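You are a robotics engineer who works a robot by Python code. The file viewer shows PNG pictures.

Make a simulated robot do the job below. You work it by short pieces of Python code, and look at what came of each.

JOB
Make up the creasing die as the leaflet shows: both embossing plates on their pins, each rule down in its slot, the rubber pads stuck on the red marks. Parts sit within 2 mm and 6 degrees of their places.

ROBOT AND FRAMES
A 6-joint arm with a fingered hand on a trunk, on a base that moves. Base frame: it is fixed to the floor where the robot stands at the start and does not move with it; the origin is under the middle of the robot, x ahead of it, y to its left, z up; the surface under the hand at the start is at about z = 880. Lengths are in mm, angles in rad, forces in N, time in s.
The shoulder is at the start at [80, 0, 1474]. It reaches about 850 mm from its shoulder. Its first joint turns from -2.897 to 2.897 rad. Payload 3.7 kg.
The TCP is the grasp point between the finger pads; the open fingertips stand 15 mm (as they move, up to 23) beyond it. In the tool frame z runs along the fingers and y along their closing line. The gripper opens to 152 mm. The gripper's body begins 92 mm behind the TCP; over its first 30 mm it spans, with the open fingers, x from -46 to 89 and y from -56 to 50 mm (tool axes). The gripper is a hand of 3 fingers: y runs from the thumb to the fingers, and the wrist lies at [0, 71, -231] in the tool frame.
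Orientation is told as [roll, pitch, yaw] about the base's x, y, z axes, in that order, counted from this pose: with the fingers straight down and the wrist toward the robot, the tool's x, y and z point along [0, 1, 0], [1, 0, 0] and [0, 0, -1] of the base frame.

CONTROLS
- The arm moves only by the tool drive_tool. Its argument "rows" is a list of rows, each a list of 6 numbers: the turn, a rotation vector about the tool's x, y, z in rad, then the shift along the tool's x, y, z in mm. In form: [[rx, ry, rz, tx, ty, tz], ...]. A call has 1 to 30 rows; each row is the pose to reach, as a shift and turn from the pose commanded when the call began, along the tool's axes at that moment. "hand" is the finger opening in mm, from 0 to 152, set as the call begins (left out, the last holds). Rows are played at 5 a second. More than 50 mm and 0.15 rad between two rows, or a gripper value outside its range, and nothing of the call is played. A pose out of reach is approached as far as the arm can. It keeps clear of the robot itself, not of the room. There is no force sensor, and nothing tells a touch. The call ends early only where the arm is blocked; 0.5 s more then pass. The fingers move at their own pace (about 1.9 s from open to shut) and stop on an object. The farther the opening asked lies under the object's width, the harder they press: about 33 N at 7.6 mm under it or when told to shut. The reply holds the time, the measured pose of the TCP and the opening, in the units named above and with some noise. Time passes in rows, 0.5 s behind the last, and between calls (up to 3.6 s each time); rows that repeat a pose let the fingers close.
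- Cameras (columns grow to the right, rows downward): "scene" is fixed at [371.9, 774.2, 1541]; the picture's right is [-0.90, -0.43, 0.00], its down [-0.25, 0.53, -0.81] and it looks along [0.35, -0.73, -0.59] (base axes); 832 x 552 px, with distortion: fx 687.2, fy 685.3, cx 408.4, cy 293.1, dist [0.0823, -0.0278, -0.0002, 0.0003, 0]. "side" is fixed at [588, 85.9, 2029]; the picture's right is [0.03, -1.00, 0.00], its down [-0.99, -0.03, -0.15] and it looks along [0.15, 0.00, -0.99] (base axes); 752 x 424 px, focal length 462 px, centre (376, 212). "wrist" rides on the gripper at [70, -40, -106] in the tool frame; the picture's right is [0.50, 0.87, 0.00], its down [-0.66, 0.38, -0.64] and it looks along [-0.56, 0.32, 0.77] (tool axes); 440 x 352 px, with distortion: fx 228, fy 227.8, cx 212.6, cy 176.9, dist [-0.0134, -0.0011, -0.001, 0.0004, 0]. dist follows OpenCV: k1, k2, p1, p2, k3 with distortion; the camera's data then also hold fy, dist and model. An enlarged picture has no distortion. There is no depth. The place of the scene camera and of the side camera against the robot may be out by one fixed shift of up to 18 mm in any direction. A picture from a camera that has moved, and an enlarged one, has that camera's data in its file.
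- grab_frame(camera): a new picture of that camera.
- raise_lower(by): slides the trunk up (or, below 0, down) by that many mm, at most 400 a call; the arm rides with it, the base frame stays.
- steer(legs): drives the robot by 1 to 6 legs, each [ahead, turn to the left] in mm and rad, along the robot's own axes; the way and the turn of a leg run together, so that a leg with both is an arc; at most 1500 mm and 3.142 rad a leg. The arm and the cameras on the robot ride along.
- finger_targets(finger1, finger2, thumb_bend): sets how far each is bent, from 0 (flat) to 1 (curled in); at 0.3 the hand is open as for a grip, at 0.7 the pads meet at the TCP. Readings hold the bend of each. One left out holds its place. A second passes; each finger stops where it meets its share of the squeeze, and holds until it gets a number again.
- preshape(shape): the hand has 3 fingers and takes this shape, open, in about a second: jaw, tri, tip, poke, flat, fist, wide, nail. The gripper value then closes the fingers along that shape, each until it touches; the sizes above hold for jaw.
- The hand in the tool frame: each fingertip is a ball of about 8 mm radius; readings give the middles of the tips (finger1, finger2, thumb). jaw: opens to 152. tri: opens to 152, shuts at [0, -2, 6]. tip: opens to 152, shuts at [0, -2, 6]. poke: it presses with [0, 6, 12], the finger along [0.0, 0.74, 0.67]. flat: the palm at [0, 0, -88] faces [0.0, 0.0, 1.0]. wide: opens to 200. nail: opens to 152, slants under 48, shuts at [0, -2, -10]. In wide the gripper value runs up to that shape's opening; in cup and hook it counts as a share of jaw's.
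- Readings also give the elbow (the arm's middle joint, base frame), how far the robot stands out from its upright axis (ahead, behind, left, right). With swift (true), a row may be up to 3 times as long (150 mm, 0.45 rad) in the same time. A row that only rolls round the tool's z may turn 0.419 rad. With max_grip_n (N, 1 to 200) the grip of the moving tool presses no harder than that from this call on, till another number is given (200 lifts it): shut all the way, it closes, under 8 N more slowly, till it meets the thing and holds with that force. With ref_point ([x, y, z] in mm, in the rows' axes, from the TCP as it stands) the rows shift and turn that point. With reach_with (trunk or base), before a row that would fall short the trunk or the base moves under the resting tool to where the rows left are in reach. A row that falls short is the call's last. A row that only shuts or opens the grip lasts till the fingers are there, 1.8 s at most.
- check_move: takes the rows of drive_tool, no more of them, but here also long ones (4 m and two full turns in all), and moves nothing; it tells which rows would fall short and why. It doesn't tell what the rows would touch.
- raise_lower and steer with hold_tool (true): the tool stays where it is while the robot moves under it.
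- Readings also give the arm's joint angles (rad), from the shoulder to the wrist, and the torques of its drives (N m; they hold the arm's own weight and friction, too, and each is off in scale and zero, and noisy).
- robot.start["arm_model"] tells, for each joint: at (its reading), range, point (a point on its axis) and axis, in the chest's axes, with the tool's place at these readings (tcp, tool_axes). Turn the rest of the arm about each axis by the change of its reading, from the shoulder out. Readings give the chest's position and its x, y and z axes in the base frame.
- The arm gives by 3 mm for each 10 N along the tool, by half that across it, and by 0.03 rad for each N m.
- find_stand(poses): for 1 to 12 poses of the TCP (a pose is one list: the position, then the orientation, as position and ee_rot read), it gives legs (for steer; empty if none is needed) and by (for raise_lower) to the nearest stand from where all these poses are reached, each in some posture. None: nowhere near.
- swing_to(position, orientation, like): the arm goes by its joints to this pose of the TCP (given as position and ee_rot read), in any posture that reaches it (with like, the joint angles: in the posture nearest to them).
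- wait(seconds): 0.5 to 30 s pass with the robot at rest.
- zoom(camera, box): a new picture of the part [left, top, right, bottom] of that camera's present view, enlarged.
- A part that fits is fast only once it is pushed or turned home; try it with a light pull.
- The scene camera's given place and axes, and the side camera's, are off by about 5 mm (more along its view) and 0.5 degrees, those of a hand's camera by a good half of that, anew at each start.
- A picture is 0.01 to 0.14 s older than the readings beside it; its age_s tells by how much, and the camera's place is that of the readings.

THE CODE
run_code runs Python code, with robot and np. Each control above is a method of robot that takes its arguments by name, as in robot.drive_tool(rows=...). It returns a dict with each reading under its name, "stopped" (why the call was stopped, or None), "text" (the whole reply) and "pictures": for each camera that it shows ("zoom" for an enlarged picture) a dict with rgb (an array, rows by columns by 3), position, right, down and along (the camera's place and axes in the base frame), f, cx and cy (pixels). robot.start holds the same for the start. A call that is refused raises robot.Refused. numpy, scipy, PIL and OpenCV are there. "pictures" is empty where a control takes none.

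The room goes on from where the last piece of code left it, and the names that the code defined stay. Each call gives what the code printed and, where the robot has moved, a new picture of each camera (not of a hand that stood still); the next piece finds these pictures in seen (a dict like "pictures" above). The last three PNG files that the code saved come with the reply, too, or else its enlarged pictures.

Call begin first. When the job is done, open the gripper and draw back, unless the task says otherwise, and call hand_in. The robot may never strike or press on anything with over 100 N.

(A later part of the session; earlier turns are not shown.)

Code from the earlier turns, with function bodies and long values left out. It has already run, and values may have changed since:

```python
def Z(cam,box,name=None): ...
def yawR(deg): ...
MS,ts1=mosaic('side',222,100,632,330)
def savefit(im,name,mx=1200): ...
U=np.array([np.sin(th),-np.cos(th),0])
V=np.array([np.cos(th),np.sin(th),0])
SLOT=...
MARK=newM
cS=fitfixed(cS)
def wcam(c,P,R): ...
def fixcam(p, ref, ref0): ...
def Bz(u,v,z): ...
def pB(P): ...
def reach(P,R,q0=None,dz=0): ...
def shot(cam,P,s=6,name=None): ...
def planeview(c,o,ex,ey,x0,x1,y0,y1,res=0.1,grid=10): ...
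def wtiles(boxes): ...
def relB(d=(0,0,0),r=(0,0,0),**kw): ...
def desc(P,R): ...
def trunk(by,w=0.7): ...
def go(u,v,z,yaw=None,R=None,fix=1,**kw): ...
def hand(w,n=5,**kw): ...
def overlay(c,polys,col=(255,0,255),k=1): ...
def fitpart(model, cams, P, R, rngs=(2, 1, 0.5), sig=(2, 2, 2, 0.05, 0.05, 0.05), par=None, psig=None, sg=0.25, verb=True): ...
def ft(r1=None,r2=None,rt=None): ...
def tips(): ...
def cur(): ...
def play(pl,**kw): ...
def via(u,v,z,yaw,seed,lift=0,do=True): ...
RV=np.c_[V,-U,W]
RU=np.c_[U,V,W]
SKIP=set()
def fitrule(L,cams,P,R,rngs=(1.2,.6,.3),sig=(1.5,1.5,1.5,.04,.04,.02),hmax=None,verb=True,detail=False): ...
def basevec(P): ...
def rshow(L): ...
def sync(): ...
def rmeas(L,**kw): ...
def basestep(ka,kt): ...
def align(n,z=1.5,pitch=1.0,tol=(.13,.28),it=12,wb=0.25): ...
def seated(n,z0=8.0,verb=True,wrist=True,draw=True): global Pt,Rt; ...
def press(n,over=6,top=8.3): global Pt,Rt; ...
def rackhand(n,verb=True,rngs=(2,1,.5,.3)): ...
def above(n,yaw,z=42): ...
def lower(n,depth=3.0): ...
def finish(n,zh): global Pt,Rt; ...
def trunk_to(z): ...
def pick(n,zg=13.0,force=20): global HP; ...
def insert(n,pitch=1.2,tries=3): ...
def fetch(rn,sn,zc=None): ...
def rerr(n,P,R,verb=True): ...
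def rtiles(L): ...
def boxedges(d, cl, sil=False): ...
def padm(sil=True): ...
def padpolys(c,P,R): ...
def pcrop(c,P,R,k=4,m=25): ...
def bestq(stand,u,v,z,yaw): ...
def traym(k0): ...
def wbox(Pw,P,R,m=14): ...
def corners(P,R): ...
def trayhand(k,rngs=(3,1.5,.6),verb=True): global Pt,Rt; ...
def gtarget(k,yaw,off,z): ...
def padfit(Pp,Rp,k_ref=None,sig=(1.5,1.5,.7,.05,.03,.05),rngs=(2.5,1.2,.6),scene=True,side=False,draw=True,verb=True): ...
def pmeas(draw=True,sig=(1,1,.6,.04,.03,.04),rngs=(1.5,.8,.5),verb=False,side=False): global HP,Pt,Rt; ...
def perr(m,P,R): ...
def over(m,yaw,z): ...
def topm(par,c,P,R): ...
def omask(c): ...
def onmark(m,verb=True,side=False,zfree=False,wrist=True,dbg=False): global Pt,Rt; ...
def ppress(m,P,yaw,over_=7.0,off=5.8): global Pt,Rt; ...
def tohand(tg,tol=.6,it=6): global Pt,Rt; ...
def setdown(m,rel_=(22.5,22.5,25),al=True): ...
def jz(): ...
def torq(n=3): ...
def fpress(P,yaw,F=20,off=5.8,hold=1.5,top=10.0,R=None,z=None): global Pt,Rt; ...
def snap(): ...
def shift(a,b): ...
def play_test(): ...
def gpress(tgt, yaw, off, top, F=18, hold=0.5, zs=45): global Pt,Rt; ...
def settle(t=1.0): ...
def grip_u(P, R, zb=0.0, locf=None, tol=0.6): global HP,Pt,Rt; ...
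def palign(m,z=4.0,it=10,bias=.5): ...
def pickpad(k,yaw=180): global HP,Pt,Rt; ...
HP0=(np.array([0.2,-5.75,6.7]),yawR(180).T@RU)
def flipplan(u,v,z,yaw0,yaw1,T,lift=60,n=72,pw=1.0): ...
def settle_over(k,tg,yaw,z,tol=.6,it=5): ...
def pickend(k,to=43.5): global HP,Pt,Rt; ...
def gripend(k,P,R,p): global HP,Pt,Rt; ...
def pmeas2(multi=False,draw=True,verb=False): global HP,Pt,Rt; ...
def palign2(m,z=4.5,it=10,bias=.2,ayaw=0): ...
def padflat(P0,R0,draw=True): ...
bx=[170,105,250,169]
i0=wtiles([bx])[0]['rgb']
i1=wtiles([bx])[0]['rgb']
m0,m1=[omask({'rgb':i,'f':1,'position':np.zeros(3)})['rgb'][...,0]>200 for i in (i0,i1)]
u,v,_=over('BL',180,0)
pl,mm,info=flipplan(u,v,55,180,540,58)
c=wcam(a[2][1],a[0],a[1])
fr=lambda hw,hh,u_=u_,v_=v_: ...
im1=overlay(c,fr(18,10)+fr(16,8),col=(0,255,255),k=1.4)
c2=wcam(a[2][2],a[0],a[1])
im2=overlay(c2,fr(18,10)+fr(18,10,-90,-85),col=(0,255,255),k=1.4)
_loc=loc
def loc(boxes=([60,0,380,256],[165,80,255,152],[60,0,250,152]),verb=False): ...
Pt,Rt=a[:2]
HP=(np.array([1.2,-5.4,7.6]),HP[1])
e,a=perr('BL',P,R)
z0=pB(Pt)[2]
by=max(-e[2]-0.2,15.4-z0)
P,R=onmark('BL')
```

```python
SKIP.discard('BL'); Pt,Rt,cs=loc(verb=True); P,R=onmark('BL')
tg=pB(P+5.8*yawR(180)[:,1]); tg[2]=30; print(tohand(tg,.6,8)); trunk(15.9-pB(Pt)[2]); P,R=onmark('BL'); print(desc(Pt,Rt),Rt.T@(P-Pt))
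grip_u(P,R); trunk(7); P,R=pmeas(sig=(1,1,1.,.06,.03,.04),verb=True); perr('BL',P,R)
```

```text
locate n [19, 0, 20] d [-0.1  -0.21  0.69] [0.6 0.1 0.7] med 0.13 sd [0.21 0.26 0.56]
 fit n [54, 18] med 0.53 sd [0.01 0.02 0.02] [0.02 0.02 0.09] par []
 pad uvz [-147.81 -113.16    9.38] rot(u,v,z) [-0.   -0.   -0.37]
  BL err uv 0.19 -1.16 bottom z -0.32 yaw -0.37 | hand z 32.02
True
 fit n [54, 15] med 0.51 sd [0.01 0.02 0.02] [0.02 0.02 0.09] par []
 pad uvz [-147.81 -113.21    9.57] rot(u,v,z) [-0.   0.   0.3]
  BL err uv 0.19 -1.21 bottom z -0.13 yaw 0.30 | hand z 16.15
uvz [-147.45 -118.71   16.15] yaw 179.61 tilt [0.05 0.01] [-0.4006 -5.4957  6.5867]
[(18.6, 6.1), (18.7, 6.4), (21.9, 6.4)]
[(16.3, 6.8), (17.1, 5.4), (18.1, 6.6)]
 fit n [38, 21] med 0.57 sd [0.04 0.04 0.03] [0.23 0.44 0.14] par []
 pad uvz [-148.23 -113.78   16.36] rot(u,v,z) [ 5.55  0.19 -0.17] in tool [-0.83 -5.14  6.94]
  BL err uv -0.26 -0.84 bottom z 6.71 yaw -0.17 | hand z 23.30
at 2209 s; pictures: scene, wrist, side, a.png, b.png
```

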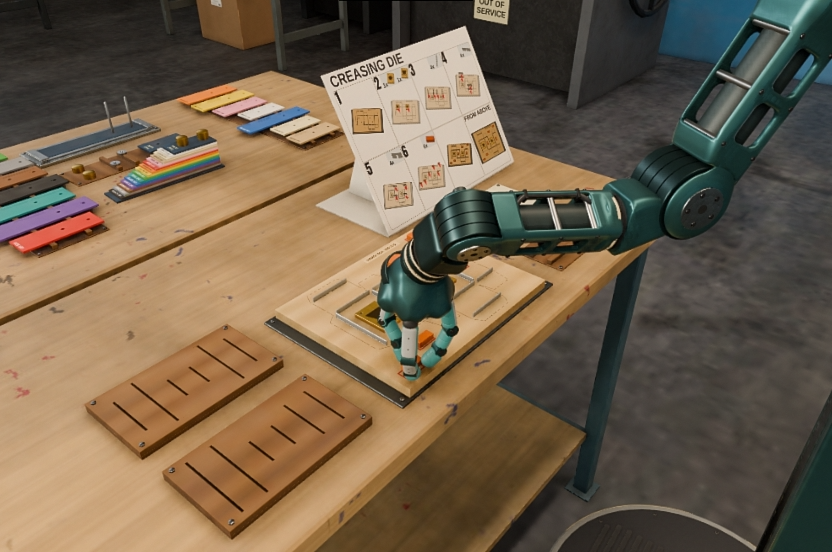

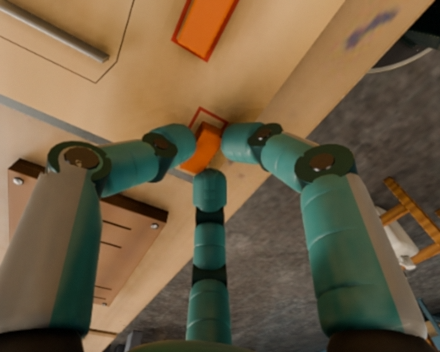

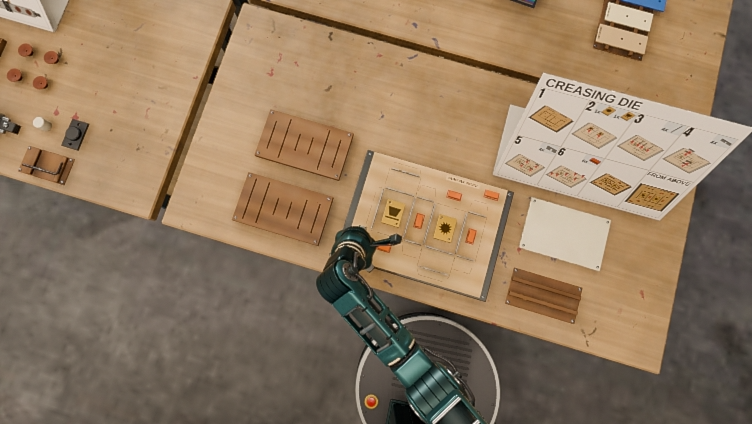

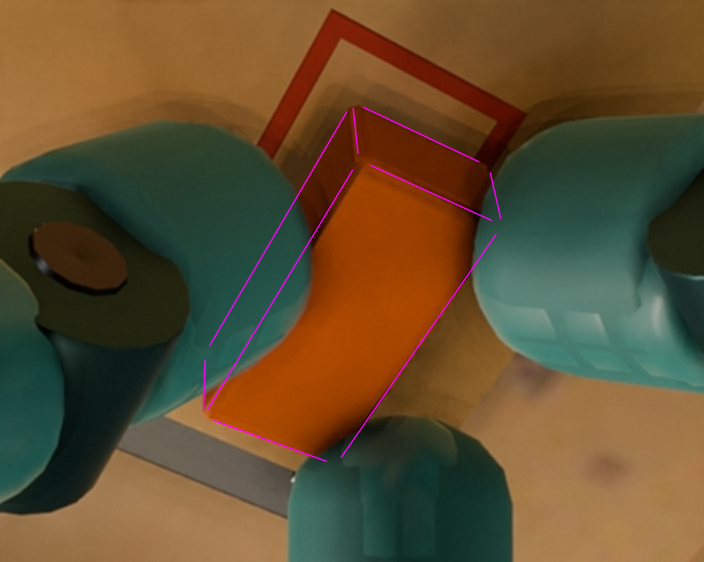

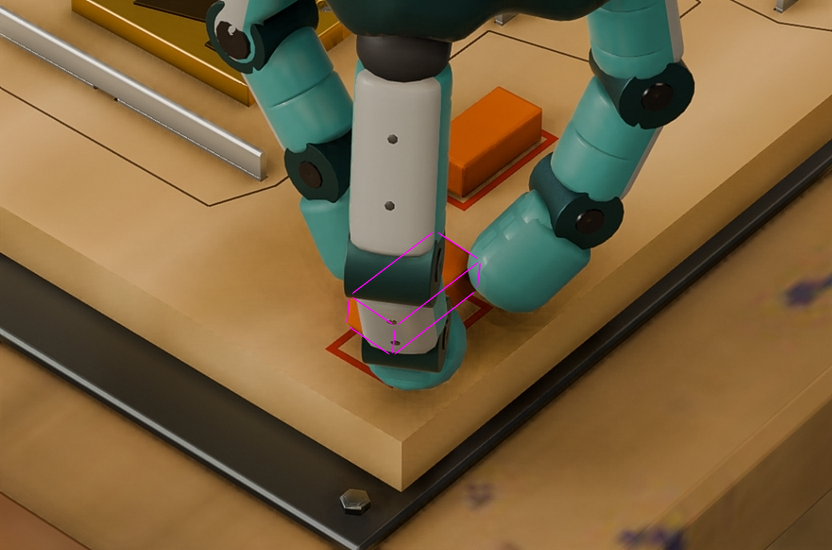

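```python
assert palign('BL',z=6.5,bias=-.1)
P,R=Pt+Rt@HP[0],Rt@HP[1]; e,a=perr('BL',P,R); z0=pB(Pt)[2]
by=max(-e[2]-0.2,15.4-z0); trunk(by); print(ft(22.5,22.5,25)); trunk(15); SKIP.add('BL'); P,R=onmark('BL'); e,a=perr('BL',P,R)
if np.hypot(*e[:2])<.8 and abs(a)<3:
    fpress(P,180,F=18); hand(32,n=4); P,R=onmark('BL')
```

```text
pad uvz [-148.21 -113.78   16.38] rot(u,v,z) [ 5.78  0.29 -0.18] in tool [-0.82 -5.13  6.92]
  BL err uv -0.25 -0.81 bottom z 6.73 yaw -0.18 | hand z 23.30
 pad uvz [-147.58 -113.1    16.18] rot(u,v,z) [ 5.97  0.12 -0.2 ] in tool [-0.81 -5.11  6.9 ]
  BL err uv 0.40 -0.09 bottom z 6.53 yaw -0.20 | hand z 23.08
  BL err uv 0.40 -0.09 bottom z 6.53 yaw -0.20 | hand z 23.08
[(23.2, 7.3), (23.4, 6.4), (24.4, 5.7)]
 fit n [54, 18] med 0.31 sd [0.01 0.02 0.02] [0.02 0.02 0.09] par []
 pad uvz [-147.38 -111.77    9.35] rot(u,v,z) [-0.   -0.   -0.65]
  BL err uv 0.62 0.23 bottom z -0.35 yaw -0.65 | hand z 31.45
  BL err uv 0.62 0.23 bottom z -0.35 yaw -0.65 | hand z 31.45
  press over 10.1 F 15.0 uvz [-147.23 -105.9    24.62] yaw 179.71 tilt [-0.06  0.24] None
  press over 12.2 F 18.8 uvz [-147.31 -105.88   24.35] yaw 179.87 tilt [-0.25  0.25] None
 fit n [46, 28] med 0.39 sd [0.01 0.02 0.02] [0.02 0.02 0.11] par []
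 pad uvz [-147.36 -111.65    9.39] rot(u,v,z) [-0.   -0.   -0.38]
  BL err uv 0.64 0.35 bottom z -0.31 yaw -0.38 | hand z 31.46
at 2233 s; pictures: scene, wrist, side, a.png, b.png
```

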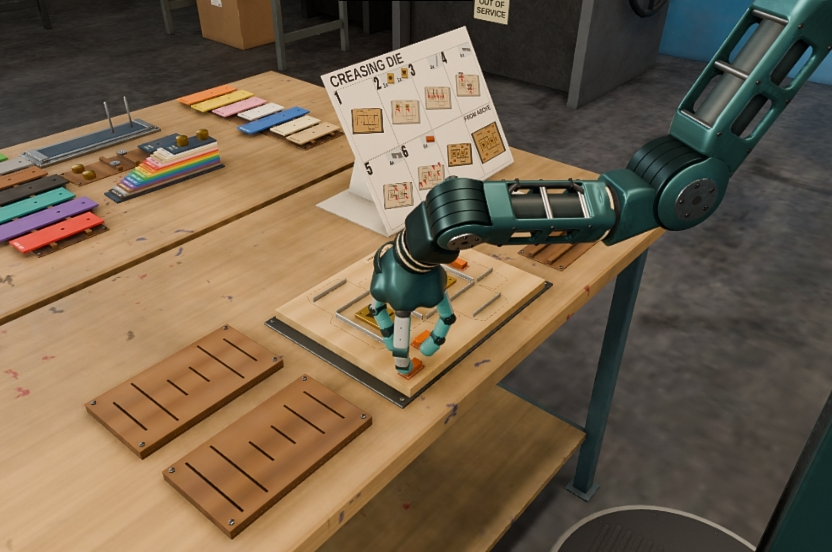

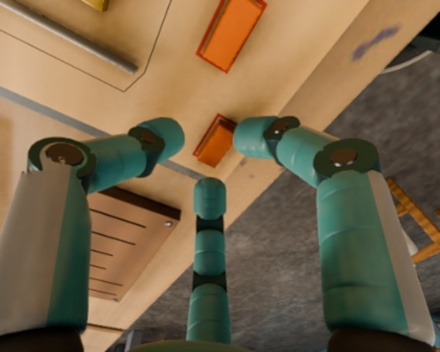

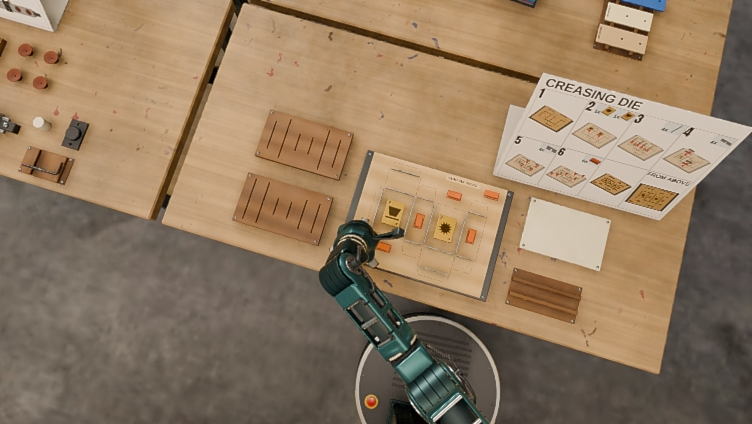

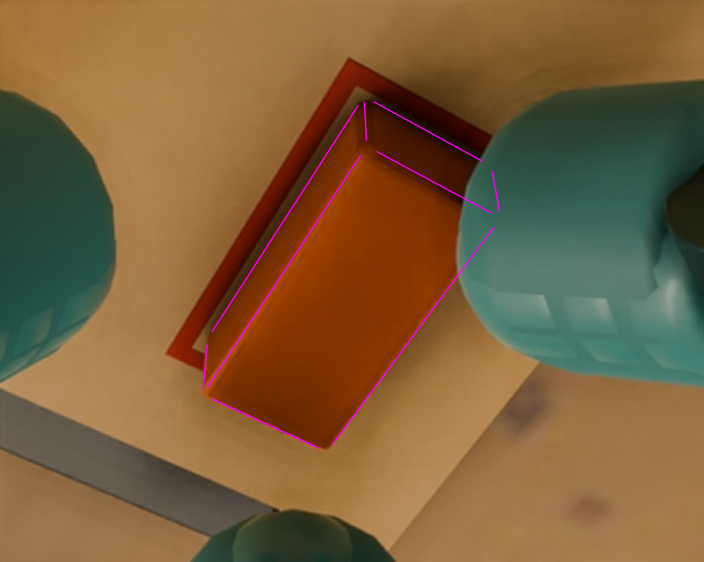

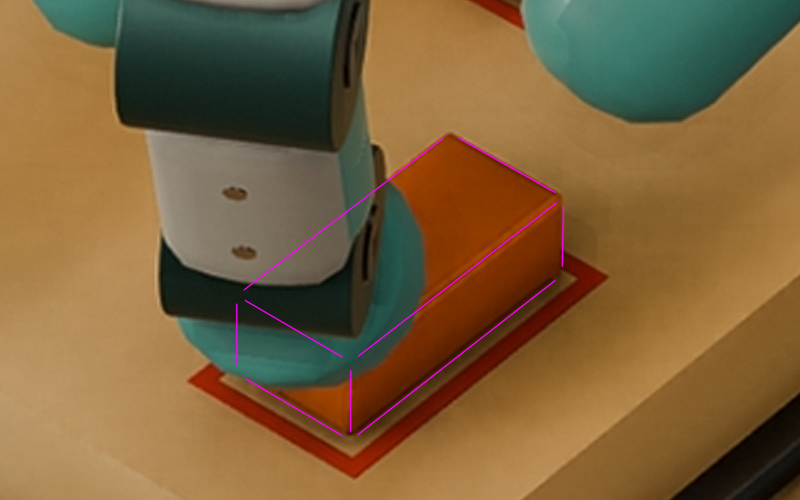

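```python
loc=_loc
relB((0,0,20),step=8); settle(.5); hand(0,n=10,max_grip_n=7); print(tips())
for k,y,off in (('L2',150,-5.75),('L3',90,5.75),('L4',150,-5.75)):
    u,v,ax,L=SLOT[k]; print(k,reach(Bz(u+off,v,24),yawR(y))[2],reach(Bz(u+off,v,50),yawR(y))[2]); gpress((u,v),y,(off,0),8.35,F=16,zs=50)
_=shot('scene',Bz(-10,0,5),s=3.2,name='a.png')
```

```text
[(8.3, 5.0), (7.3, 7.1), (6.2, 7.3)]
L2 0.64 0.56
  press (-50, 0) over 12.6 F 17.0 uvz [-54.6    2.57  22.73] yaw 150.13 tilt [0.18 0.73] None
L3 0.15 0.06
  press (0, 0) over 8.0 F 17.1 uvz [ 2.93  0.87 22.81] yaw 90.02 tilt [-0.08  0.55] None
L4 0.68 0.6
  press (80, 0) over 10.6 F 15.3 uvz [75.19  0.44 22.83] yaw 150.02 tilt [-0.12  0.32] None
at 2278 s; pictures: scene, wrist, side, a.png
```

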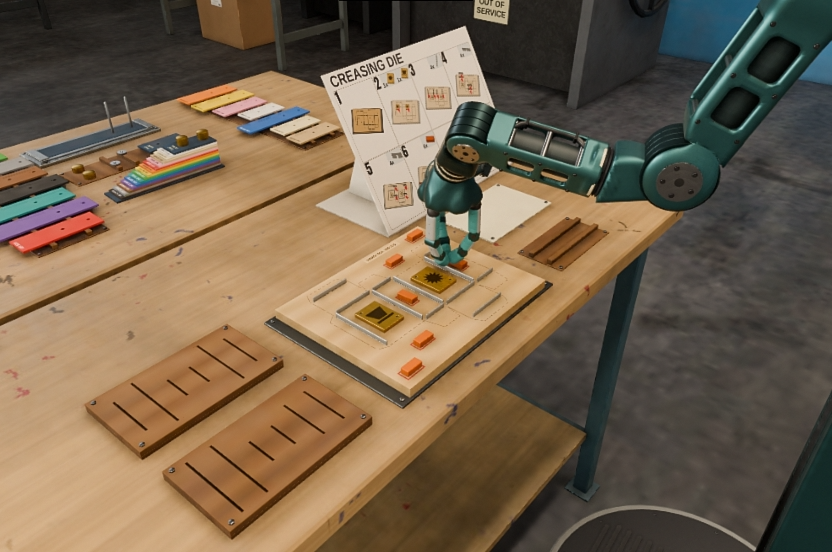

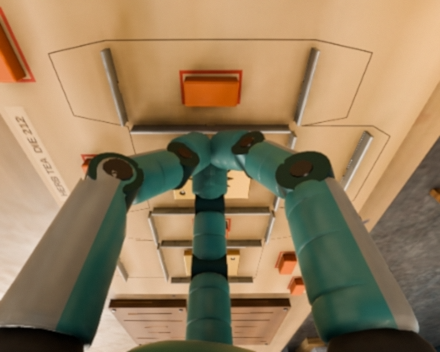

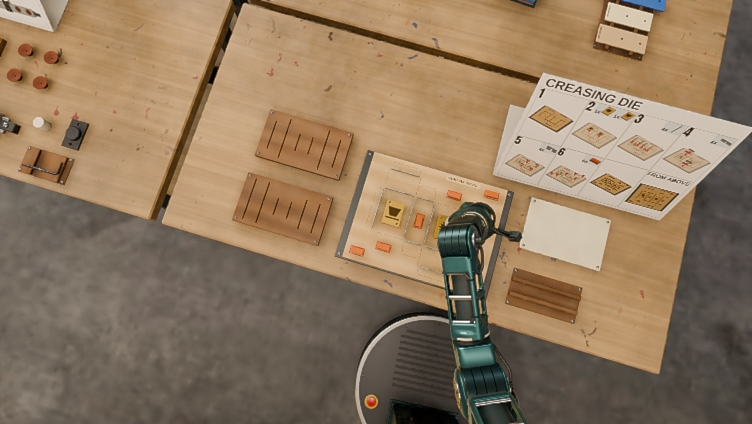

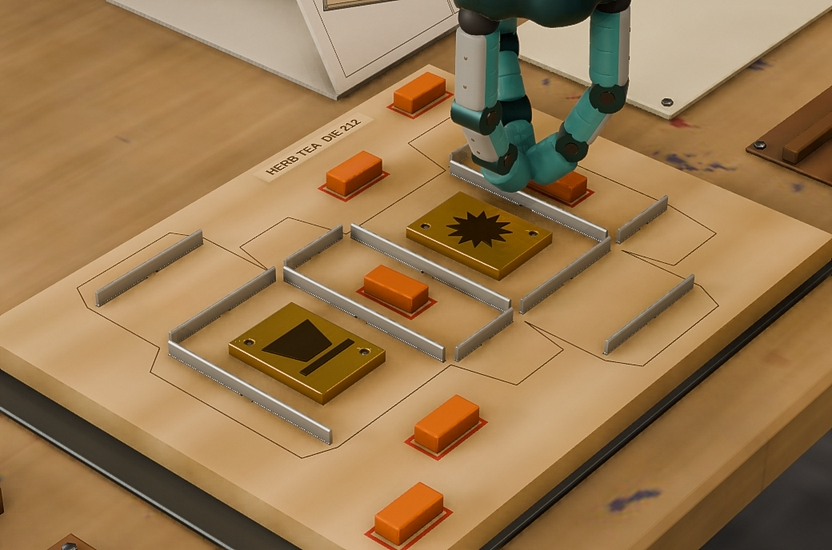

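```python
relB((0,0,60),step=15); settle(.5); via(330,-110,150,120,90,lift=10); hand(80,n=8,max_grip_n=200); settle(2); print(desc(*cur()))
for m in MARK:
    u,v,ax=MARK[m]; Pp,Rp=Bz(u,v,9.6),RU if ax=='u' else RV; mc=[omask(shot('scene',Pp)),omask(shot('side',Pp))]
    P,R,par,Es=fitpart(topm,mc,Pp,Rp,rngs=(2.5,1,.5),sig=(1.5,1.5,.5,.0003,.0003,.08),verb=False); perr(m,P,R)
for k,(u,v,ax,L) in SLOT.items():
    Rs=RV if ax=='v' else RU; cams=[shot('scene',Bz(u,v,5)),shot('side',Bz(u,v,5))]
    o=[fitrule(L,cams,Bz(u,v,z),Rs,rngs=(1,.5,.3),sig=(.4,.4,1.5,.02,.02,.005),hmax=7.5,verb=False) for z in (7.5,8.4,9.5)]
    P,R,g_,Es=max(o,key=lambda a:a[2]); print(k,np.round(pB(P)-[u,v,0],2),'ends',np.round([pB(P+e*L/2*R[:,0])[2] for e in (-1,1)],2),g_)
c=fixcam(Z('side',[325,140,525,305]),cS,MS)
savefit(planeview(c,Bz(0,0,4),U,-V,-195,180,-150,150,res=.33,grid=0),'a.png')
_=shot('scene',Bz(-10,-5,5),s=2.9,name='b.png')
p=robot.zoom(camera='side',box=[615,170,690,220])['pictures']['zoom']; savefit(p['rgb'],'c.png')
```

```text
plan: margin 0.25 max tilt 0.4 end [ 0.33  0.05  0.    2.26 -0.49 -1.75 -2.57]
uvz [ 330.24 -110.61  148.23] yaw 119.91 tilt [0.11 0.06]
  TR err uv 0.95 0.46 bottom z -0.64 yaw 0.48 | hand z 22.83
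  T err uv 0.72 0.83 bottom z -1.57 yaw -0.15 | hand z 22.83
  C err uv 0.53 0.58 bottom z -1.18 yaw 2.88 | hand z 22.83
  R err uv 0.12 0.26 bottom z -0.68 yaw -0.82 | hand z 22.83
  B err uv 1.57 0.93 bottom z -1.92 yaw -0.13 | hand z 22.83
  BL err uv 0.24 0.11 bottom z -0.07 yaw -0.41 | hand z 22.83
L1 [-0.11 -0.25  8.25] ends [8.3  8.19] 157
L2 [0.03 0.15 8.29] ends [8.39 8.19] 152
L3 [0.27 0.1  8.33] ends [8.5  8.17] 170
L4 [-1.5   0.43  9.16] ends [9.38 8.95] 136
M1 [0.47 0.47 8.2 ] ends [8.33 8.07] 121
M2 [-0.11 -0.07  8.19] ends [8.27 8.11] 123
M3 [0.39 0.11 8.16] ends [8.31 8.01] 132
M4 [-0.32 -0.44  8.17] ends [8.47 7.88] 119
S1 [ 0.26 -0.23  8.16] ends [8.31 8.02] 85
S2 [ 0.07 -0.02  8.12] ends [8.29 7.95] 90
S3 [0.18 0.42 8.06] ends [8.49 7.64] 65
S4 [0.07 0.28 8.07] ends [8.47 7.67] 88
at 2288 s; pictures: scene, wrist, side, a.png, b.png, c.png
```

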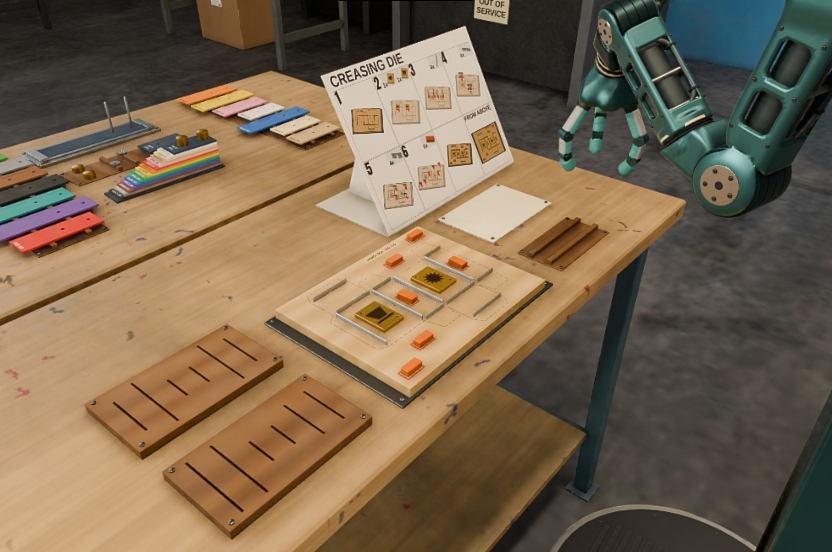

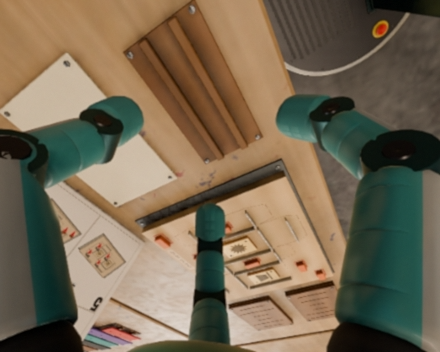

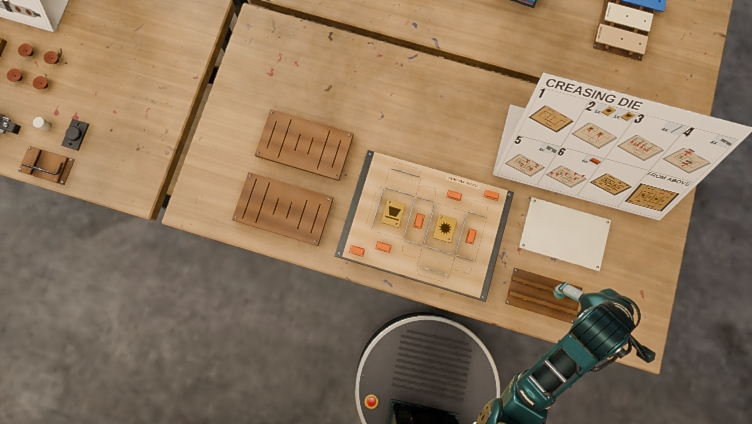

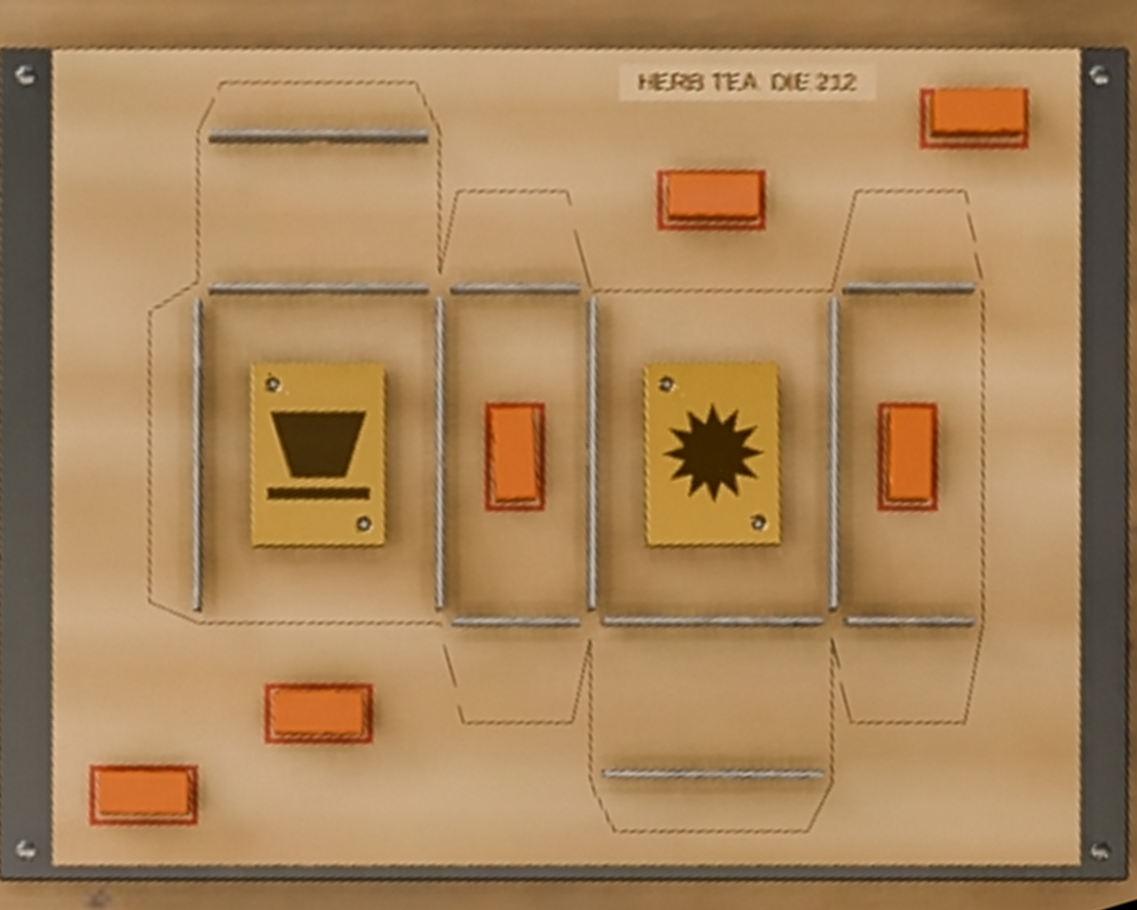

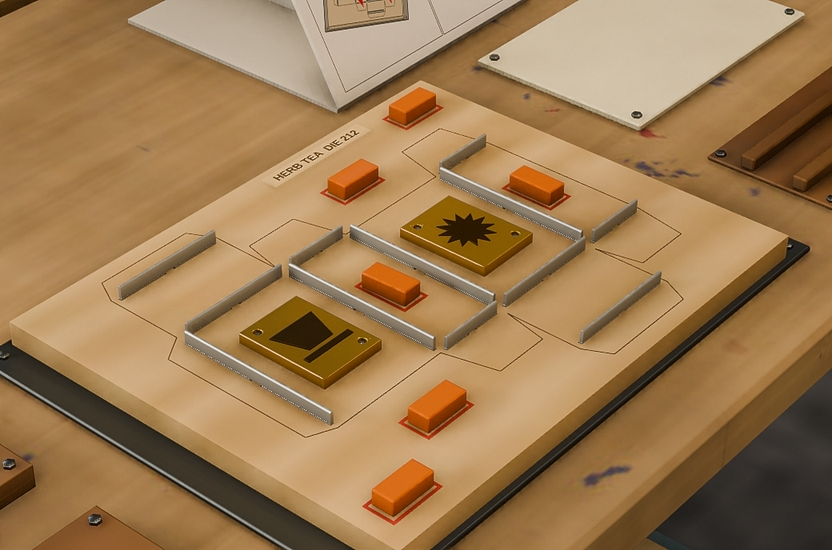

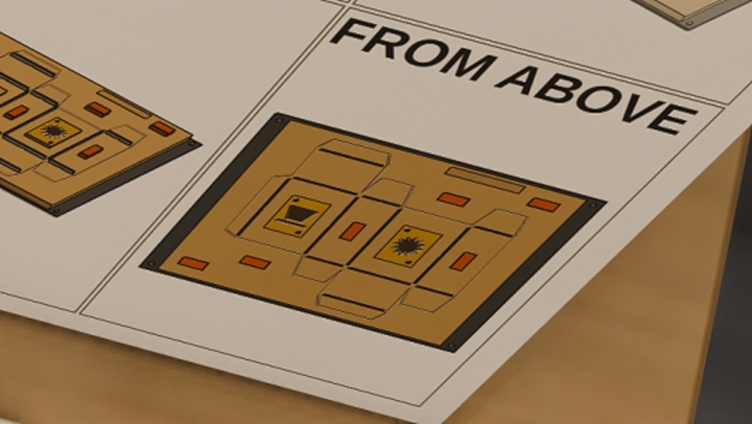

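```python
ims=[]
for m in MARK:
    u,v,ax=MARK[m]; Pp,Rp=Bz(u,v,9.5),RU if ax=='u' else RV; c=shot('scene',Pp)
    P,R,par,Es=fitpart(topm,[omask(c)],Pp,Rp,rngs=(2.5,1,.5),sig=(1.5,1.5,.01,.0003,.0003,.08),verb=False); perr(m,P,R)
    ims.append(overlay(c,padpolys(c,P,R),k=2)[400:700,630:1030])
savefit(np.vstack([np.hstack(ims[:3]),np.hstack(ims[3:])]),'c.png')
via(92,5,62,150,-180,lift=5); Pr,Rr=seated('L4'); print(desc(Pt,Rt))
```

```text
TR err uv -0.33 0.06 bottom z -0.20 yaw 0.32 | hand z 22.83
  T err uv -0.47 -0.64 bottom z -0.20 yaw -0.20 | hand z 22.83
  C err uv -0.53 -0.36 bottom z -0.20 yaw 2.89 | hand z 22.83
  R err uv -0.44 -0.54 bottom z -0.20 yaw -0.41 | hand z 22.83
  B err uv -0.15 -0.43 bottom z -0.20 yaw -0.18 | hand z 22.83
  BL err uv 0.37 0.21 bottom z -0.20 yaw -0.38 | hand z 22.83
plan: margin 0.27 max tilt 0.2 end [-0.31  0.25  0.    1.62 -0.54 -1.42 -2.27]
 seated L4 [80.03  0.54  8.29] ends 8.27 8.30 good 203 [202, 203, 203]
uvz [90.    5.66 65.37] yaw 149.94 tilt [-0.08  0.03]
at 2292 s; pictures: scene, wrist, side, c.png, a.png, b.png
```

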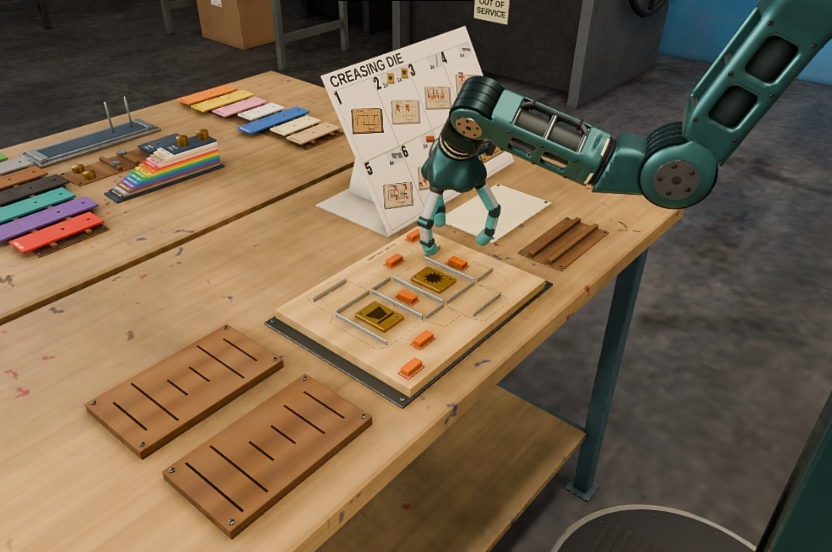

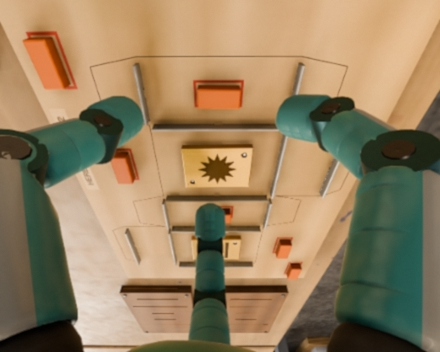

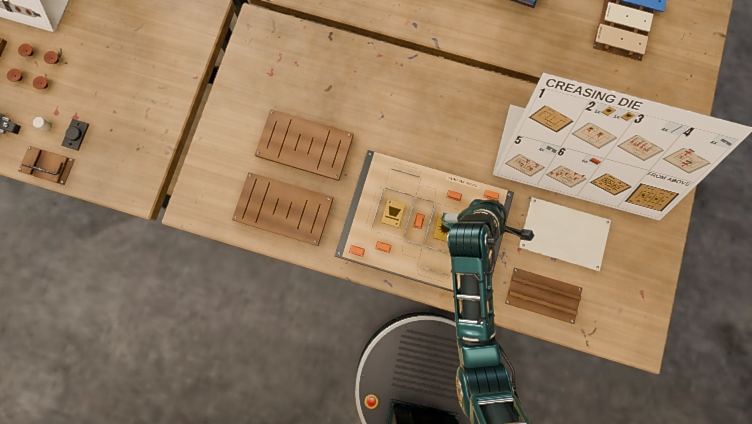

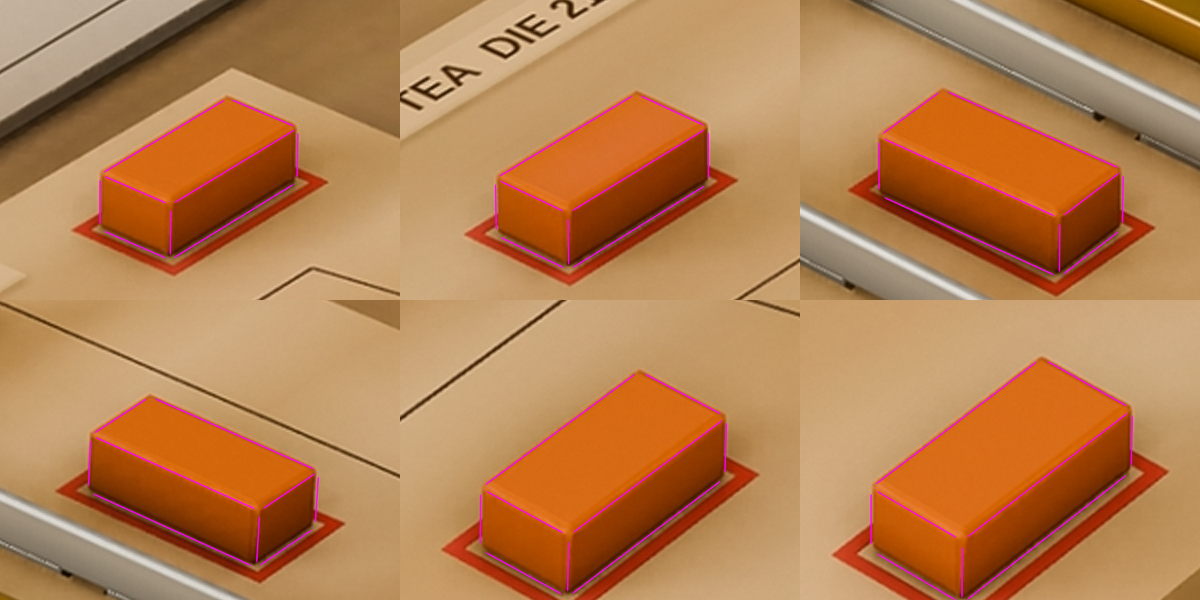

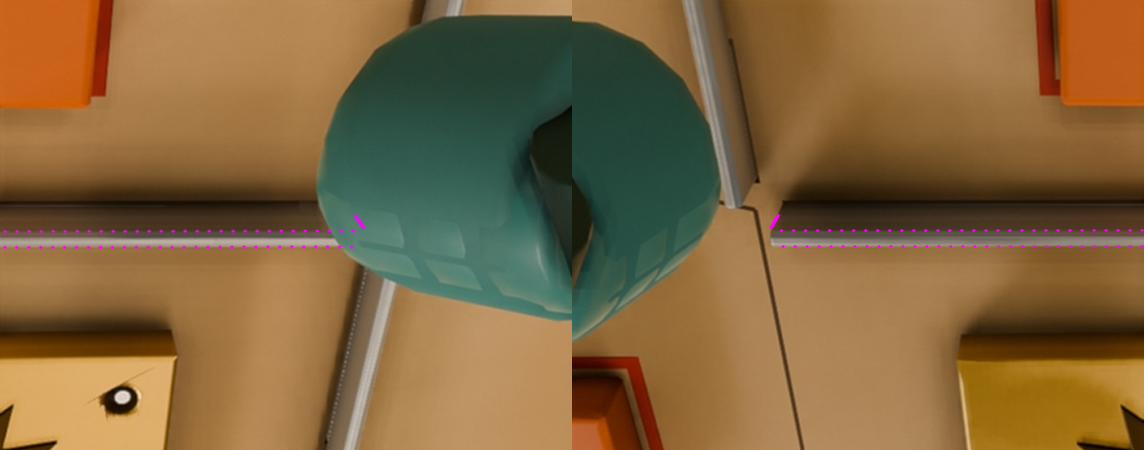

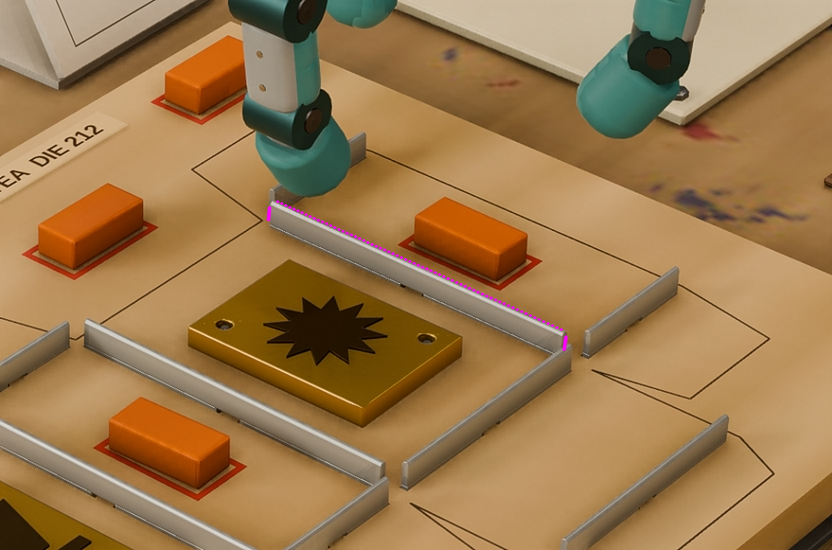

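```python
relB((0,0,40),step=15); settle(.5); via(330,-130,170,120,90,lift=5); hand(120,n=6); settle(3); print(desc(*cur()),tips()); _=shot('scene',Bz(-10,-5,5),s=2.9,name='a.png')
```

```text
plan: margin 0.17 max tilt 0.1 end [ 0.35  0.04  0.    2.36 -0.49 -1.83 -2.63]
uvz [ 330.38 -128.29  171.52] yaw 120.43 tilt [-0.12 -0.16] [(67.7, 5.8), (67.0, 6.0), (68.4, 6.5)]
at 2303 s; pictures: scene, wrist, side, a.png
```

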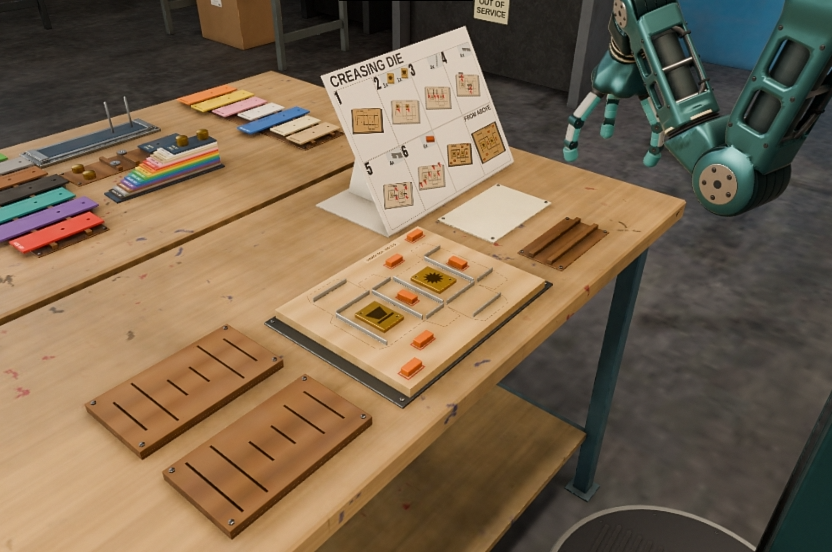

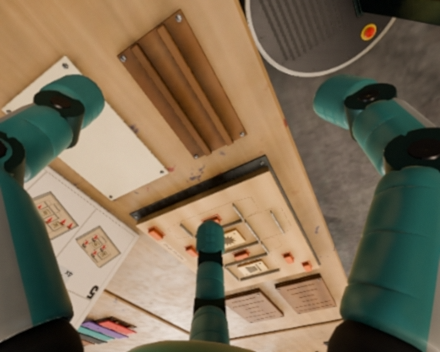

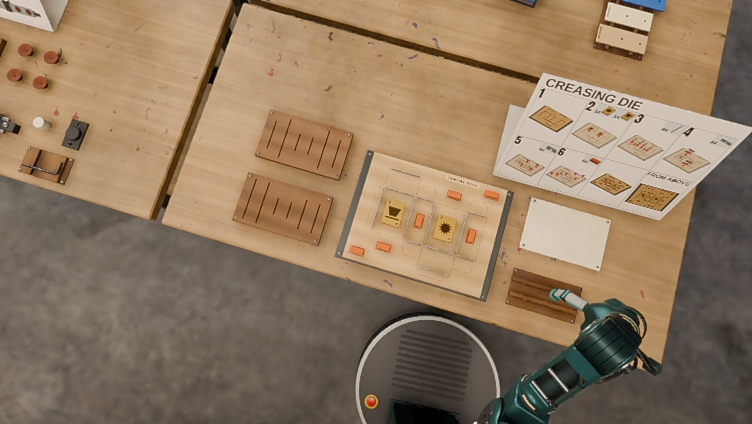

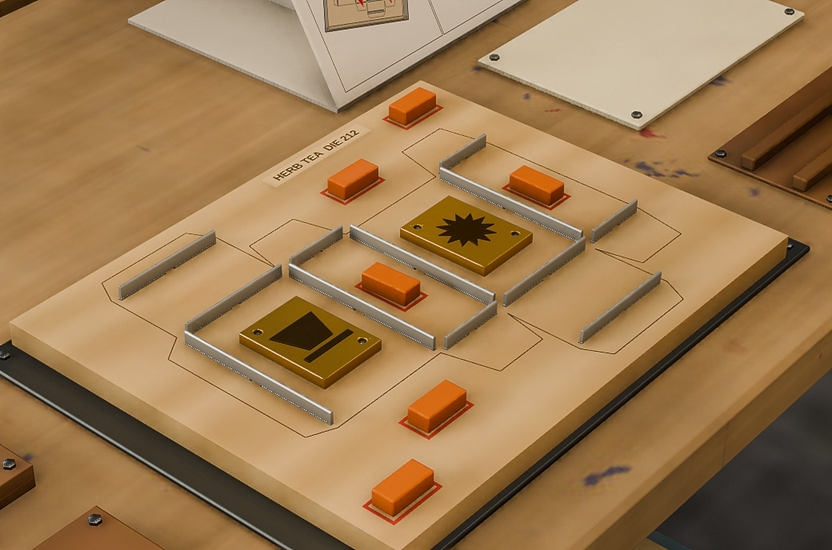

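Request:
hand_in()

```text
Handed in.
```

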